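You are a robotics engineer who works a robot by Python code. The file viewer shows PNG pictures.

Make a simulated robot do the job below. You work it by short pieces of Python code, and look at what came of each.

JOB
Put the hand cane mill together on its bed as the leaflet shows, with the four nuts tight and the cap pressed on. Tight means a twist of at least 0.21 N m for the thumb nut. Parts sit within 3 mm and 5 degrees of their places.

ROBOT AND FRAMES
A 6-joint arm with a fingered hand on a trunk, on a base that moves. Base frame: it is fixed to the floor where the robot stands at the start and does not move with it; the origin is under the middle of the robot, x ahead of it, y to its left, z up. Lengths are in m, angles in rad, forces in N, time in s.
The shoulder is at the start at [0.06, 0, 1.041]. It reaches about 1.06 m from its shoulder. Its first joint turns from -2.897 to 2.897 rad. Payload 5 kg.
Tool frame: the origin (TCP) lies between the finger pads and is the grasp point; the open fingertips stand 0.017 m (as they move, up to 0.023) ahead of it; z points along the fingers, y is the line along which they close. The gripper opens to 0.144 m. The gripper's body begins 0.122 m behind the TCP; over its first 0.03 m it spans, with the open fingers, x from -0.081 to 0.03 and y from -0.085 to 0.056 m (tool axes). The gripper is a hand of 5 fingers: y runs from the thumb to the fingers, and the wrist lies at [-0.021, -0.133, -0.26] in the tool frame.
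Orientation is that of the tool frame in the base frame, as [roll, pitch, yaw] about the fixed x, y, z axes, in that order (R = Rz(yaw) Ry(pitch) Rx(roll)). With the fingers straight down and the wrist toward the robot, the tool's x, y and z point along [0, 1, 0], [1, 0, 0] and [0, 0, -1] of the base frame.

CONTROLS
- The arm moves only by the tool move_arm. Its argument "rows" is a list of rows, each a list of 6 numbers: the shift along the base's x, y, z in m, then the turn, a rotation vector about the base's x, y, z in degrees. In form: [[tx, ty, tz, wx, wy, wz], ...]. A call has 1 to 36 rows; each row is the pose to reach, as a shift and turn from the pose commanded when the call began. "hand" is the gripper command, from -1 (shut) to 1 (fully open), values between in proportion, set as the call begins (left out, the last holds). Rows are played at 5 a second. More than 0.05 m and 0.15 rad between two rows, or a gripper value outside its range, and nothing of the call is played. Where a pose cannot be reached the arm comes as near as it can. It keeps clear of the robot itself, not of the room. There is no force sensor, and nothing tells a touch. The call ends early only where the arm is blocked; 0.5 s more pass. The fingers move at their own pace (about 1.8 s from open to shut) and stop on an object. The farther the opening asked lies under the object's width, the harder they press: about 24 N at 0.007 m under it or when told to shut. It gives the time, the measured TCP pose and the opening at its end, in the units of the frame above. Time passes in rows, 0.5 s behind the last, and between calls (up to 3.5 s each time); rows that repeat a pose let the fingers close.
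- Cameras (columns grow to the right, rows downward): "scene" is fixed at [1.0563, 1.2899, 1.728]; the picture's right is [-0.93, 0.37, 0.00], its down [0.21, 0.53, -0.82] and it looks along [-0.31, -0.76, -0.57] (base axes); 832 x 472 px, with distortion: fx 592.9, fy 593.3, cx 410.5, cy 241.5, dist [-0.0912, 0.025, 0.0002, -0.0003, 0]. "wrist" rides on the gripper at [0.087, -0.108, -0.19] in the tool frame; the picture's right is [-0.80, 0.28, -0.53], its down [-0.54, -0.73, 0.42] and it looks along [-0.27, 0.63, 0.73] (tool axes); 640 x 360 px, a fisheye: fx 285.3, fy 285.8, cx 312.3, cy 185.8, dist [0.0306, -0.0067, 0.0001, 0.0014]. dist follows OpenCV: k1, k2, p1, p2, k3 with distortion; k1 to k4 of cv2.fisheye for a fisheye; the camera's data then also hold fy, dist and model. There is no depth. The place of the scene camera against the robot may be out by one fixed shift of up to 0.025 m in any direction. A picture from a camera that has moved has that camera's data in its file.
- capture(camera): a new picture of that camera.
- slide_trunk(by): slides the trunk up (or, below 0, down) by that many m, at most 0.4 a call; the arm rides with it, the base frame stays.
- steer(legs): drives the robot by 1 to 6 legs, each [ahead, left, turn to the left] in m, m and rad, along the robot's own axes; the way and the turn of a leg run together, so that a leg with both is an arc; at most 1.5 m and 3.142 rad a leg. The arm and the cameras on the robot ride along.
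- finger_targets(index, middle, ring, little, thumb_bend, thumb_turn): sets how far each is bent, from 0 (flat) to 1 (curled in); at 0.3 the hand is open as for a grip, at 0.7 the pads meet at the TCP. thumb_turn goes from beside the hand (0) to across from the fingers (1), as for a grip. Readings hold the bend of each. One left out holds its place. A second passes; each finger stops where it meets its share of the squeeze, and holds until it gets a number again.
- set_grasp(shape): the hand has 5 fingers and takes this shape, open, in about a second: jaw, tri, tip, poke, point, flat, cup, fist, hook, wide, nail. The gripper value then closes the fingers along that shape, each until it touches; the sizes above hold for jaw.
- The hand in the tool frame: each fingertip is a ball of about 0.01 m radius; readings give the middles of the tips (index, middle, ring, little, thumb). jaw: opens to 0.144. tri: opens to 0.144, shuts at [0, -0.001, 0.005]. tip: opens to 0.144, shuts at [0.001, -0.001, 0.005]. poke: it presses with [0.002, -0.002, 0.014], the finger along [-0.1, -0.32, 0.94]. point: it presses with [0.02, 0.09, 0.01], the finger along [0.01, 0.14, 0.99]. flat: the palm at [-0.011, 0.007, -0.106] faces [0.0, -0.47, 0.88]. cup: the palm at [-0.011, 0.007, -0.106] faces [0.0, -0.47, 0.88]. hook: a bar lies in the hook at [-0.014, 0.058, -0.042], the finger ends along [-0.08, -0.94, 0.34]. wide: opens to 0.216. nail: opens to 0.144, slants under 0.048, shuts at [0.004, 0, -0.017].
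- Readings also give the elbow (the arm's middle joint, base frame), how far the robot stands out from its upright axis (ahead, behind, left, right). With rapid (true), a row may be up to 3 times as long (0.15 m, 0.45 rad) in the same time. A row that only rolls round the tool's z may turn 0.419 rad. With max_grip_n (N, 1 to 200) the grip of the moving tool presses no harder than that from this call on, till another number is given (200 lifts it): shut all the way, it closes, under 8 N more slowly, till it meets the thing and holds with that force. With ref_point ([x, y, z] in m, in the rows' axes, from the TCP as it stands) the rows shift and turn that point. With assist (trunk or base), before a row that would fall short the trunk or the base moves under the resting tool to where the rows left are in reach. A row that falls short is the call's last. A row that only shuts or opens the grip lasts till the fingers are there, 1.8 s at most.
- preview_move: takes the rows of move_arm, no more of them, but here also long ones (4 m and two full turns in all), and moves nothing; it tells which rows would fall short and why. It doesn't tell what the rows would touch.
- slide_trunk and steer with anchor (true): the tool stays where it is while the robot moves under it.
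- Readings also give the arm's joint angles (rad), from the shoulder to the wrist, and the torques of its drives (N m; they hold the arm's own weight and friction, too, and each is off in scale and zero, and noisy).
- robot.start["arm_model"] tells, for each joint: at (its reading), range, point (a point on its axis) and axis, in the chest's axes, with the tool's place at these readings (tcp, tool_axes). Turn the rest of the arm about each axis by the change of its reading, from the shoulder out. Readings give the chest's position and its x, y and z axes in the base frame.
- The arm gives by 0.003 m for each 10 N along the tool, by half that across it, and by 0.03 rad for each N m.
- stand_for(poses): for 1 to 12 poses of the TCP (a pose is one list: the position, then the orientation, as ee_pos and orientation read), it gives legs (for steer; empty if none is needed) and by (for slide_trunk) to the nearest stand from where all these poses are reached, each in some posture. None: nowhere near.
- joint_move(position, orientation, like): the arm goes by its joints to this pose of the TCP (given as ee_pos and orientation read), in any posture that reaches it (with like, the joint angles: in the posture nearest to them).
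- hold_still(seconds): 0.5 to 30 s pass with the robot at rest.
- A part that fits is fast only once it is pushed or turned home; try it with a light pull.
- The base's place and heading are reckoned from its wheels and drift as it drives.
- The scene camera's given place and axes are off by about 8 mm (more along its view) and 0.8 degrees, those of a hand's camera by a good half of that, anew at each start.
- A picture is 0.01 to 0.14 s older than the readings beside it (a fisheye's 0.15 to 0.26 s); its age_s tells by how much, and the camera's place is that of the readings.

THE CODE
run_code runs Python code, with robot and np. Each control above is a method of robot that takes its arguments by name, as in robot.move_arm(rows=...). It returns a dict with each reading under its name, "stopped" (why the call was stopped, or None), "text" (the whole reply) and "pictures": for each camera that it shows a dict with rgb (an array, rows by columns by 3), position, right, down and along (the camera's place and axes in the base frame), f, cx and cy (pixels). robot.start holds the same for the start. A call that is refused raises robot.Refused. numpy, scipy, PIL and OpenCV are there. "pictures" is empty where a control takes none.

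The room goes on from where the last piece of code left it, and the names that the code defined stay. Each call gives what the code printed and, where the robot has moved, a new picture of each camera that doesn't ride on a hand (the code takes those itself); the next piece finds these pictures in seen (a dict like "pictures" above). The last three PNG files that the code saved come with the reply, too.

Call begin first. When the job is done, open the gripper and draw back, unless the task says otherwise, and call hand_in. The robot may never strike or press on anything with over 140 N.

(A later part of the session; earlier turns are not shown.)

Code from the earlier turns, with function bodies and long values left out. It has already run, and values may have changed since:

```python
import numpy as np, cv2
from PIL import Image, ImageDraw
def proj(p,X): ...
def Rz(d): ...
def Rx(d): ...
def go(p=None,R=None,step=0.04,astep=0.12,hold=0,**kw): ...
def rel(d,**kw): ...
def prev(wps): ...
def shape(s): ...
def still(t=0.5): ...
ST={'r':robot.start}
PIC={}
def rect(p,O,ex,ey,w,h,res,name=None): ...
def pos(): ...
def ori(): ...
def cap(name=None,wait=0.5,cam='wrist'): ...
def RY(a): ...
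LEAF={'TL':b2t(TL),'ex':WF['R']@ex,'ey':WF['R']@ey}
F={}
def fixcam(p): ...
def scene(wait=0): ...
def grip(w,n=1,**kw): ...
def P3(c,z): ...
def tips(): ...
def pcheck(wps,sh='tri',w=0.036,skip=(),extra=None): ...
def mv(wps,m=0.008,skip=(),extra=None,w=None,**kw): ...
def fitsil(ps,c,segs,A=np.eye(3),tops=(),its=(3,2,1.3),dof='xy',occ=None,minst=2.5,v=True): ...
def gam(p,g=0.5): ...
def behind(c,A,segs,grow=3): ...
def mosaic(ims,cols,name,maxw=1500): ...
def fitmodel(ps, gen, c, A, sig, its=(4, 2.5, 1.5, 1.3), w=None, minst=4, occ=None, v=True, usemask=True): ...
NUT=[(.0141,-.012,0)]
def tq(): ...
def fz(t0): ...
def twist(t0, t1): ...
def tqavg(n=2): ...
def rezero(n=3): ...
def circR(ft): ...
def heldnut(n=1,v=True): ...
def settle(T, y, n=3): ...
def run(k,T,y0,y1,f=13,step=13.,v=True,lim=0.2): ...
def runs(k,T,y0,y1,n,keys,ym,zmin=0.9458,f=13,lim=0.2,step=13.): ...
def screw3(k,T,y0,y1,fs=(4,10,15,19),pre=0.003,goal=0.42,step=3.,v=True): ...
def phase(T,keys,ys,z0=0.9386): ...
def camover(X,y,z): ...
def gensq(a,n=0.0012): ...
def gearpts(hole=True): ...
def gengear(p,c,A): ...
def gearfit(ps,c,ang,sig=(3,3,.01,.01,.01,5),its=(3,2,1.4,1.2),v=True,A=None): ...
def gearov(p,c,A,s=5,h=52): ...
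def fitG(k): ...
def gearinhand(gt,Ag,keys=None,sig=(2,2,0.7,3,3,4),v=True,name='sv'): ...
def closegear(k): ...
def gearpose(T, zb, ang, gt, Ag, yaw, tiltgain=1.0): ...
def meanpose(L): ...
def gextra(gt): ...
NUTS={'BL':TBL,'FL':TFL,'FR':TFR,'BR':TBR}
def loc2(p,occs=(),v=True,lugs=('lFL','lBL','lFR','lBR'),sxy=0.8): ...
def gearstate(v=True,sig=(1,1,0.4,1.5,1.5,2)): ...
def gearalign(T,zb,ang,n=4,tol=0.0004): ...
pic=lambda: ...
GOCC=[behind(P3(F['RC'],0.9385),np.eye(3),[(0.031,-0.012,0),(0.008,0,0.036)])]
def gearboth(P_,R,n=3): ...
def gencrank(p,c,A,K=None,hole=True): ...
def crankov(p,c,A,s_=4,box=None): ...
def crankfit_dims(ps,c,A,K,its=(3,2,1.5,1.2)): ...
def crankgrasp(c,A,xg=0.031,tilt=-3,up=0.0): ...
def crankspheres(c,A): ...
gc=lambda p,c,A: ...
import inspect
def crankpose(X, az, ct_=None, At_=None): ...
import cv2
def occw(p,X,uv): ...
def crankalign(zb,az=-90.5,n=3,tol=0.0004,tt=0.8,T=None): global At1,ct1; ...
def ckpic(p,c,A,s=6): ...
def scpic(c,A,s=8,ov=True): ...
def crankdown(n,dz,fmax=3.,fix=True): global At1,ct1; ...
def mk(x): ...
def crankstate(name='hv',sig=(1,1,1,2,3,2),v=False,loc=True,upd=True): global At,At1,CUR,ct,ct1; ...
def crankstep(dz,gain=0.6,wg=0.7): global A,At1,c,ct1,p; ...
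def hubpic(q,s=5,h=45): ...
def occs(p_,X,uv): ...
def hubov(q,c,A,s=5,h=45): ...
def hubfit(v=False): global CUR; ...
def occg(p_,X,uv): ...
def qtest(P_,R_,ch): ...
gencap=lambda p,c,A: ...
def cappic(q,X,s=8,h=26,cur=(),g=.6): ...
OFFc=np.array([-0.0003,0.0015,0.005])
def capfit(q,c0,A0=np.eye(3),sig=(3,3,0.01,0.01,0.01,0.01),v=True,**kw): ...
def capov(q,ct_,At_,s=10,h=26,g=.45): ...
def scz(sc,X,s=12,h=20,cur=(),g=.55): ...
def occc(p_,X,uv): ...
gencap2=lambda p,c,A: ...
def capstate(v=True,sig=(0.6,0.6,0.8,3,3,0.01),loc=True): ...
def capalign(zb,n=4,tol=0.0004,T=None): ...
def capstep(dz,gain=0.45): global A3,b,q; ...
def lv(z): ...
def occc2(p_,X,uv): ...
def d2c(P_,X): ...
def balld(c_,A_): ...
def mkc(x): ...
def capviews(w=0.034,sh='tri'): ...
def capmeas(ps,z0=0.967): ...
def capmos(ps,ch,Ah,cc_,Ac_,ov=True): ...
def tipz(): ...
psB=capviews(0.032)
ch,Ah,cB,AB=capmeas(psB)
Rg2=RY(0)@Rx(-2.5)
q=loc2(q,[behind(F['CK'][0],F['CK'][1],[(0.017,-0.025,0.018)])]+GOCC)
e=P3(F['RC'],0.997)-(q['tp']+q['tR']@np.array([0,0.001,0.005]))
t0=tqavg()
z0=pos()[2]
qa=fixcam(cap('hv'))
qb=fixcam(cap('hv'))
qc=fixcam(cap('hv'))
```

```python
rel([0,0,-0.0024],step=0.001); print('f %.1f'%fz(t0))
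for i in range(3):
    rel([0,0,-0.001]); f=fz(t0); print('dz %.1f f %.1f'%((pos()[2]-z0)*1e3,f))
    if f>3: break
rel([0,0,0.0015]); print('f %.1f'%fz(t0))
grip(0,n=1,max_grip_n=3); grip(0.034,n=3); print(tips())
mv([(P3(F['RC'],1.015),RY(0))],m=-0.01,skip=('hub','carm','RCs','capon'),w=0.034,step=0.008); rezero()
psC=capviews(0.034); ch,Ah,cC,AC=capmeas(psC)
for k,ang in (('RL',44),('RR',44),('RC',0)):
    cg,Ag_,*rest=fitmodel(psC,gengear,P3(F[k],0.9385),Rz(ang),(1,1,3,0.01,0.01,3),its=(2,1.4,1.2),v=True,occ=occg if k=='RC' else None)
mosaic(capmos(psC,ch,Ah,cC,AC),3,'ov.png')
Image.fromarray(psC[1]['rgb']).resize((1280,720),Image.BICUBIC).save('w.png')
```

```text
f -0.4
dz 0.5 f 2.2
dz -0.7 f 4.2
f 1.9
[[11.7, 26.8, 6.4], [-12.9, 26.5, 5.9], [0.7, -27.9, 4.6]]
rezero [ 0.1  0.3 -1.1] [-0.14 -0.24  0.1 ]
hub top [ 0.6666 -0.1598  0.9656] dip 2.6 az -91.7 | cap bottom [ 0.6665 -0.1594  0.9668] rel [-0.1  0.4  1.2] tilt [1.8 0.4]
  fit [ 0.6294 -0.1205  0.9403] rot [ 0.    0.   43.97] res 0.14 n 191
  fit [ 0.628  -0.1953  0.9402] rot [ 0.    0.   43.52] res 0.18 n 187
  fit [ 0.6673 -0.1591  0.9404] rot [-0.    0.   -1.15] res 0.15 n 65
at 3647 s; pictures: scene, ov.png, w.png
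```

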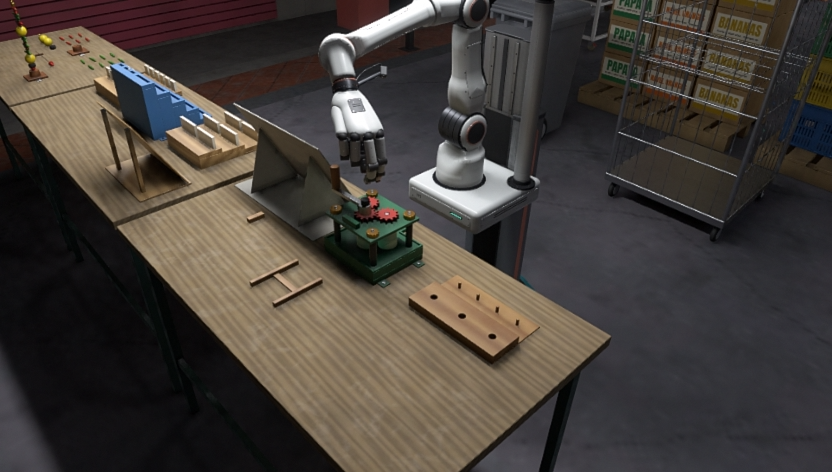

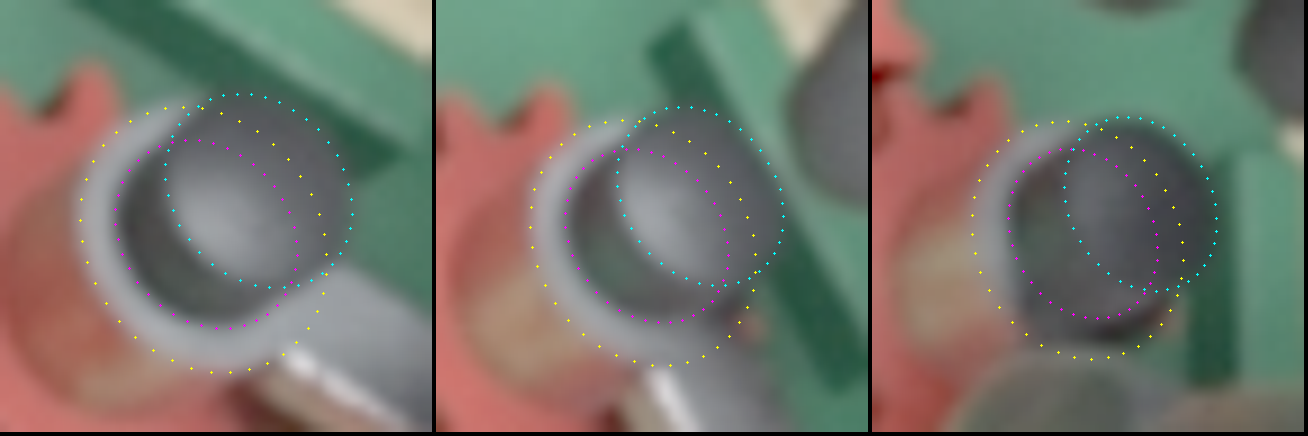

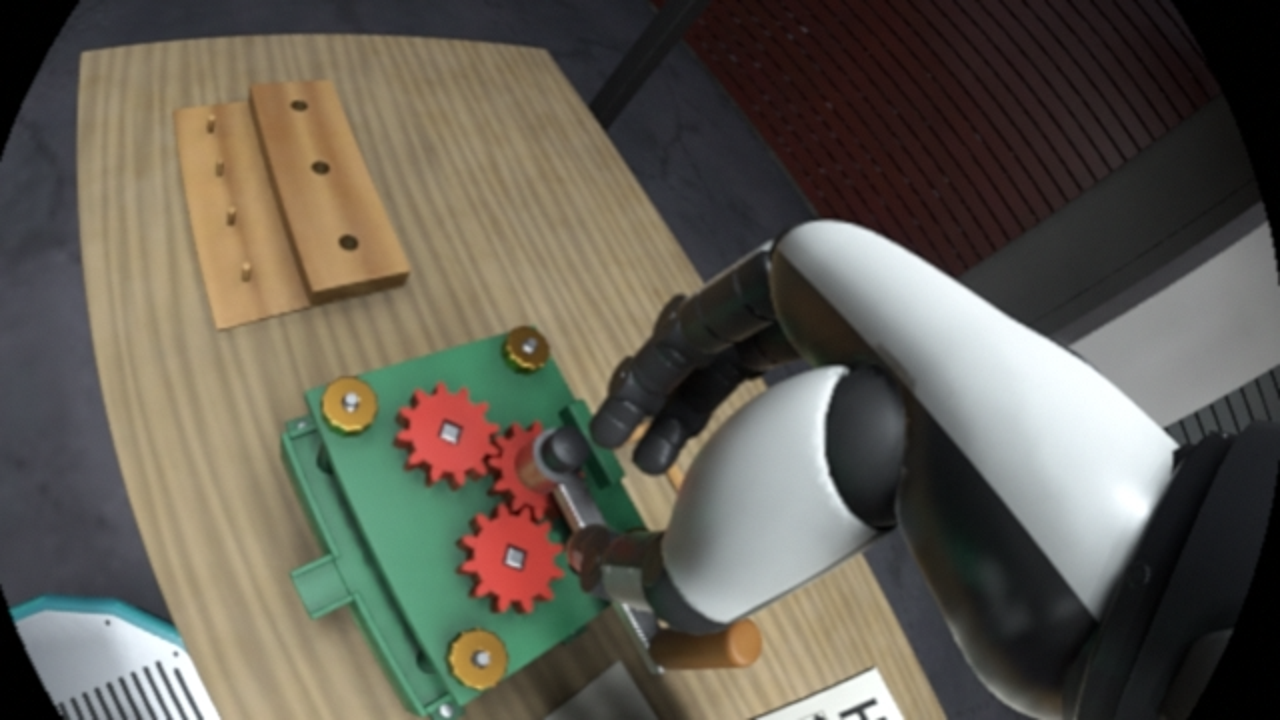

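```python
print(NUT)
for k,T_ in NUTS.items():
    try:
        cN,_,pts=fitsil(psC+psB,P3(T_,0.9385),NUT,dof='xyz',v=False,its=(2.5,1.6,1.3),minst=4); print(k,cN,T_)
    except Exception as e: print(k,e)
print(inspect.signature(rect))
def leafimg(p,res=0.0004):
    a=np.arange(0,0.422,res); b=np.arange(0,0.3,res); X=LEAF['TL']+a[None,:,None]*LEAF['ex']+b[:,None,None]*LEAF['ey']
    uv=proj(p,X.reshape(-1,3)).reshape(len(b),len(a),2).astype(np.float32)
    return cv2.remap(p['rgb'],uv[...,0],uv[...,1],cv2.INTER_CUBIC)
L=[]
for k in ('l1','l2','l3','l4','l5'):
    try: L.append(leafimg(fixcam(PIC[k]) if 'tp' not in PIC[k] else PIC[k],0.0006))
    except Exception as e: print(k,e)
mosaic(L,2,'ov.png')
```

```text
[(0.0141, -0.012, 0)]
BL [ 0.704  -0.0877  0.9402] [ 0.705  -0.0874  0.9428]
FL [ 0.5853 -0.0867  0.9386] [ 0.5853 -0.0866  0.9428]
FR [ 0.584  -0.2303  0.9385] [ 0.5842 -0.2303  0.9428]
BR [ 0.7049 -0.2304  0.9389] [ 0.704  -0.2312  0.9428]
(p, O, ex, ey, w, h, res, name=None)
at 3647 s; pictures: ov.png
```

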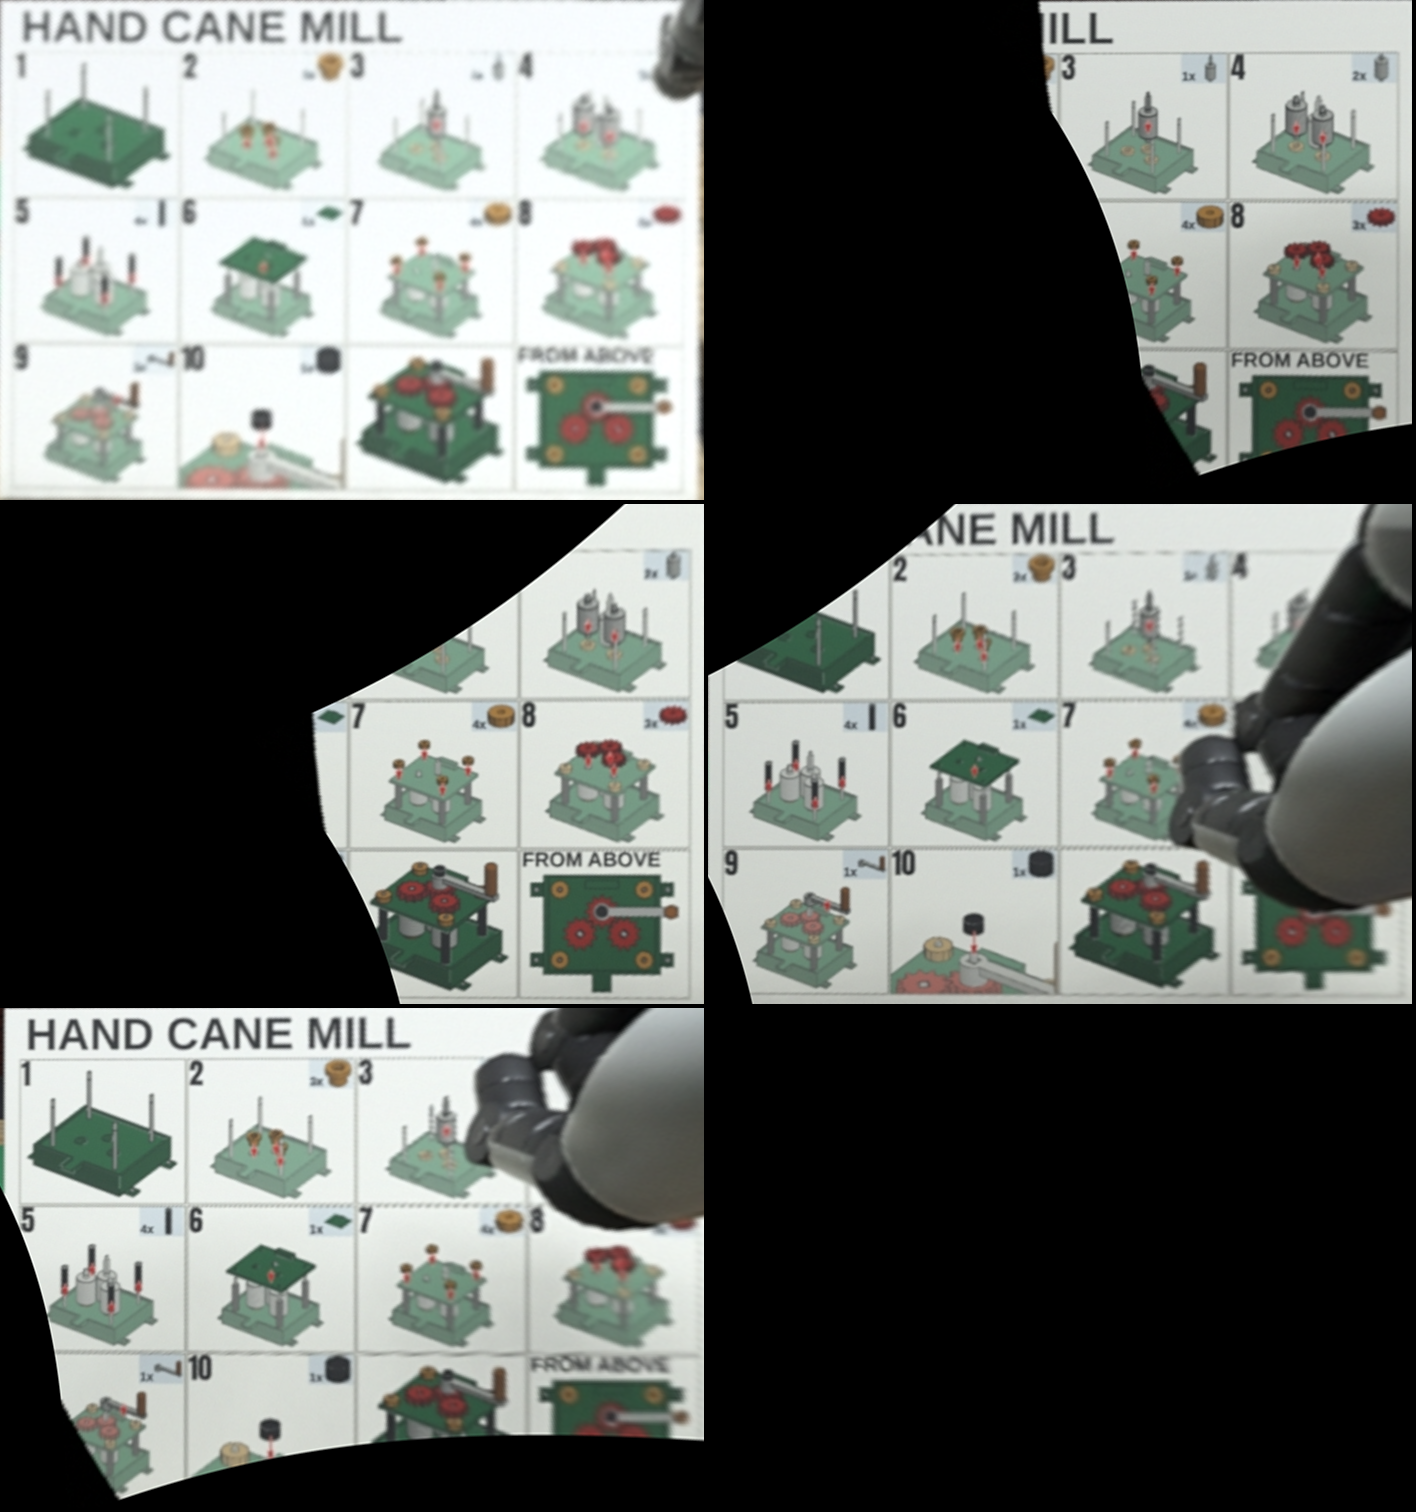

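```python
W=[(P3((0.61,-0.15),1.10),RY(40)),(P3((0.56,-0.06),1.12),RY(10))]
print(pcheck(W,'tri',0.034),prev(W)[:30])
mv(W,m=0.01,w=0.034,step=0.025)
shape('jaw'); grip(0.144,n=3,max_grip_n=200); print(ST['r']['width'],pos())
q=fixcam(cap('fin')); sc=scene(1.0)
s0=robot.start['pictures']['scene']['rgb']
mosaic([s0[90:472,90:640],sc['rgb'][90:472,90:640]],2,'ov.png')
Image.fromarray(q['rgb']).resize((1280,720),Image.BICUBIC).save('w.png')
Image.fromarray(gam(sc,.7)['rgb'][155:295,310:440]).resize((910,980),Image.BICUBIC).save('s.png')
```

```text
((0.0472, 'capon'), 0.0, 0.143, 1.03, 2.04, array([-0.62, -0.46,  0.  ,  2.02, -0.65,  1.14,  0.24])) every row is in reach
fingerti
0.1412 [ 0.5602 -0.0598  1.1209]
at 3653 s; pictures: scene, ov.png, w.png, s.png
```

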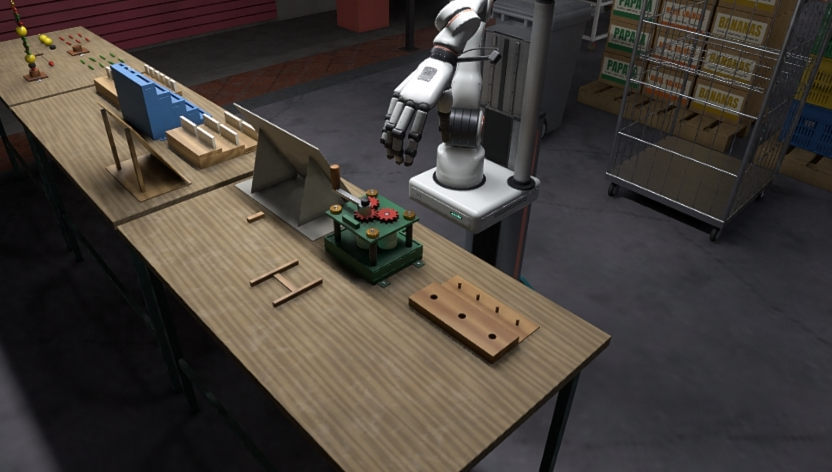

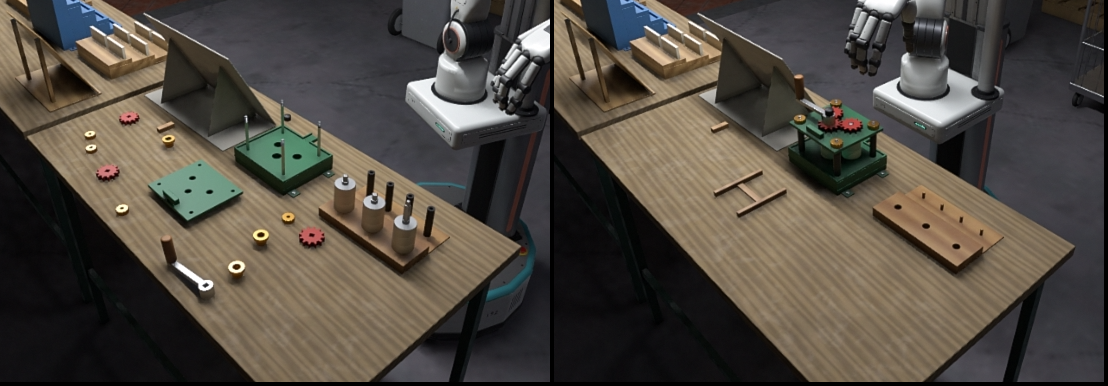

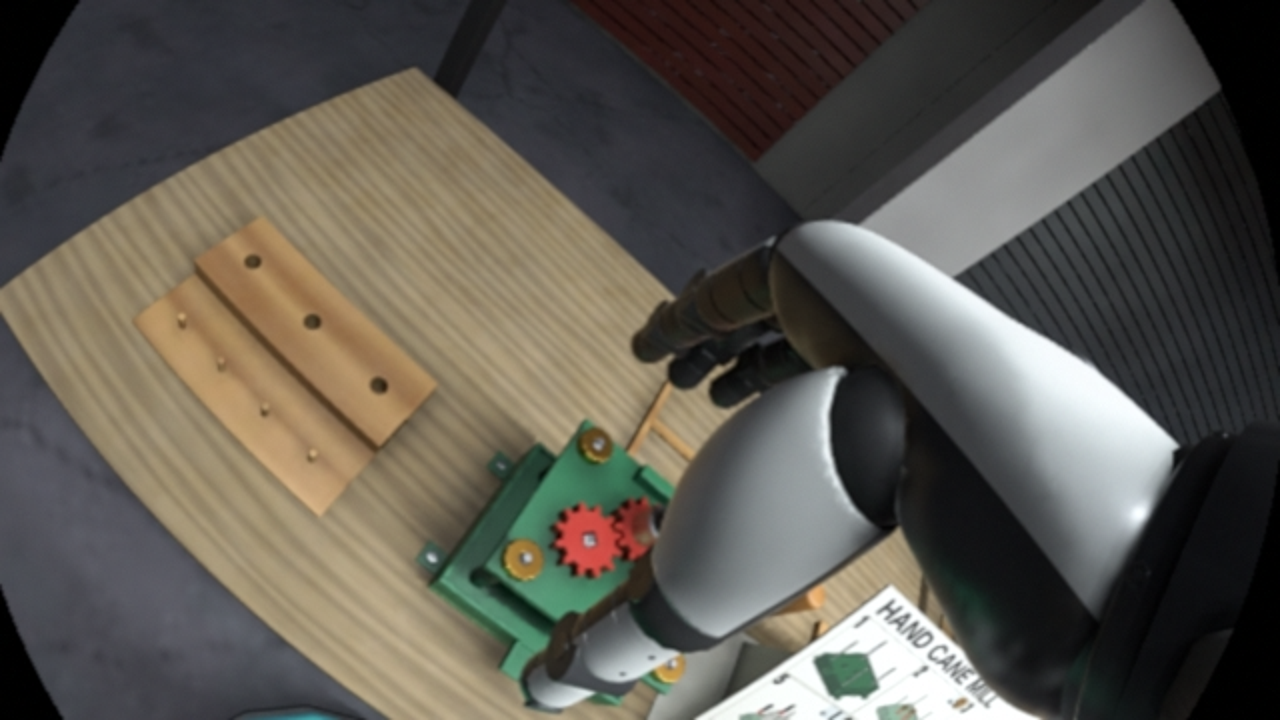

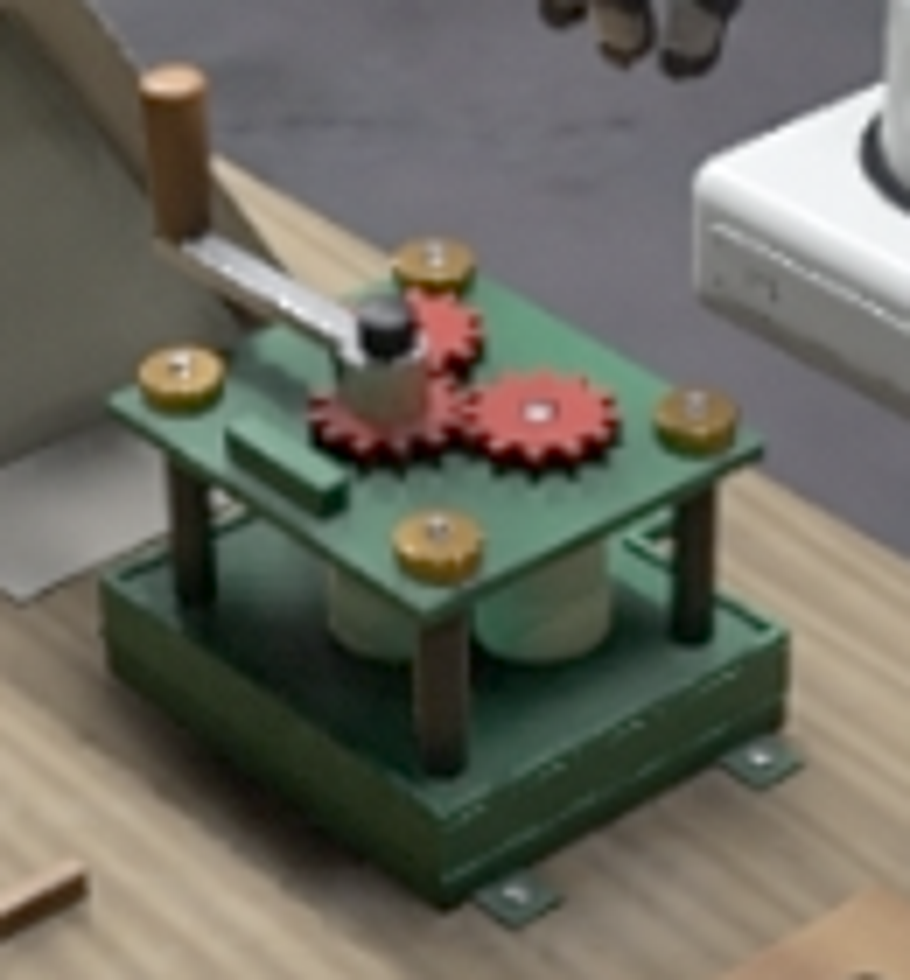

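```python
W=[(P3((0.54,0.07),1.16),RY(15))]
print(prev(W)[:30],pcheck(W,'tri',0.1))
go(*W[0],step=0.025); still(2); print(pos(),ST['r']['width'],ST['r']['stopped'])
```

```text
every row is in reach
fingerti ((0.1657, 'capon'), 0.0, 0.352, 1.15, 1.99, array([-0.92, -0.24,  0.  ,  1.75, -0.81,  1.3 ,  0.38]))
[0.5394 0.0708 1.1603] 0.1412 None
at 3657 s; pictures: scene
```

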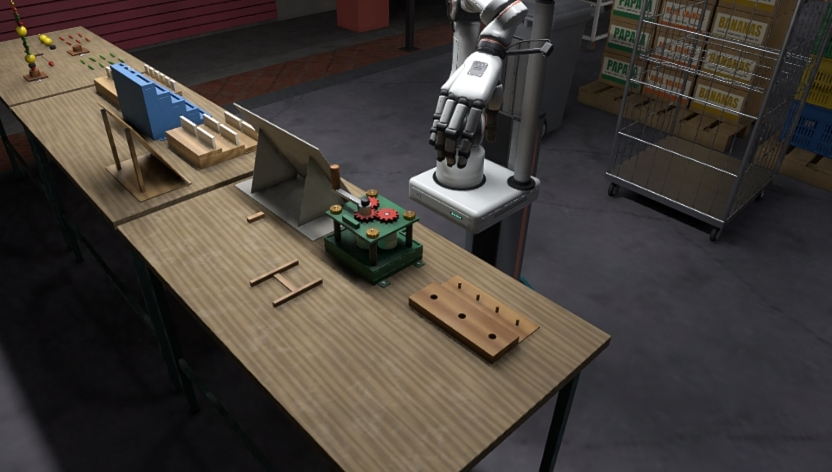

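Request:
hand_in()

```text
Handed in.
```

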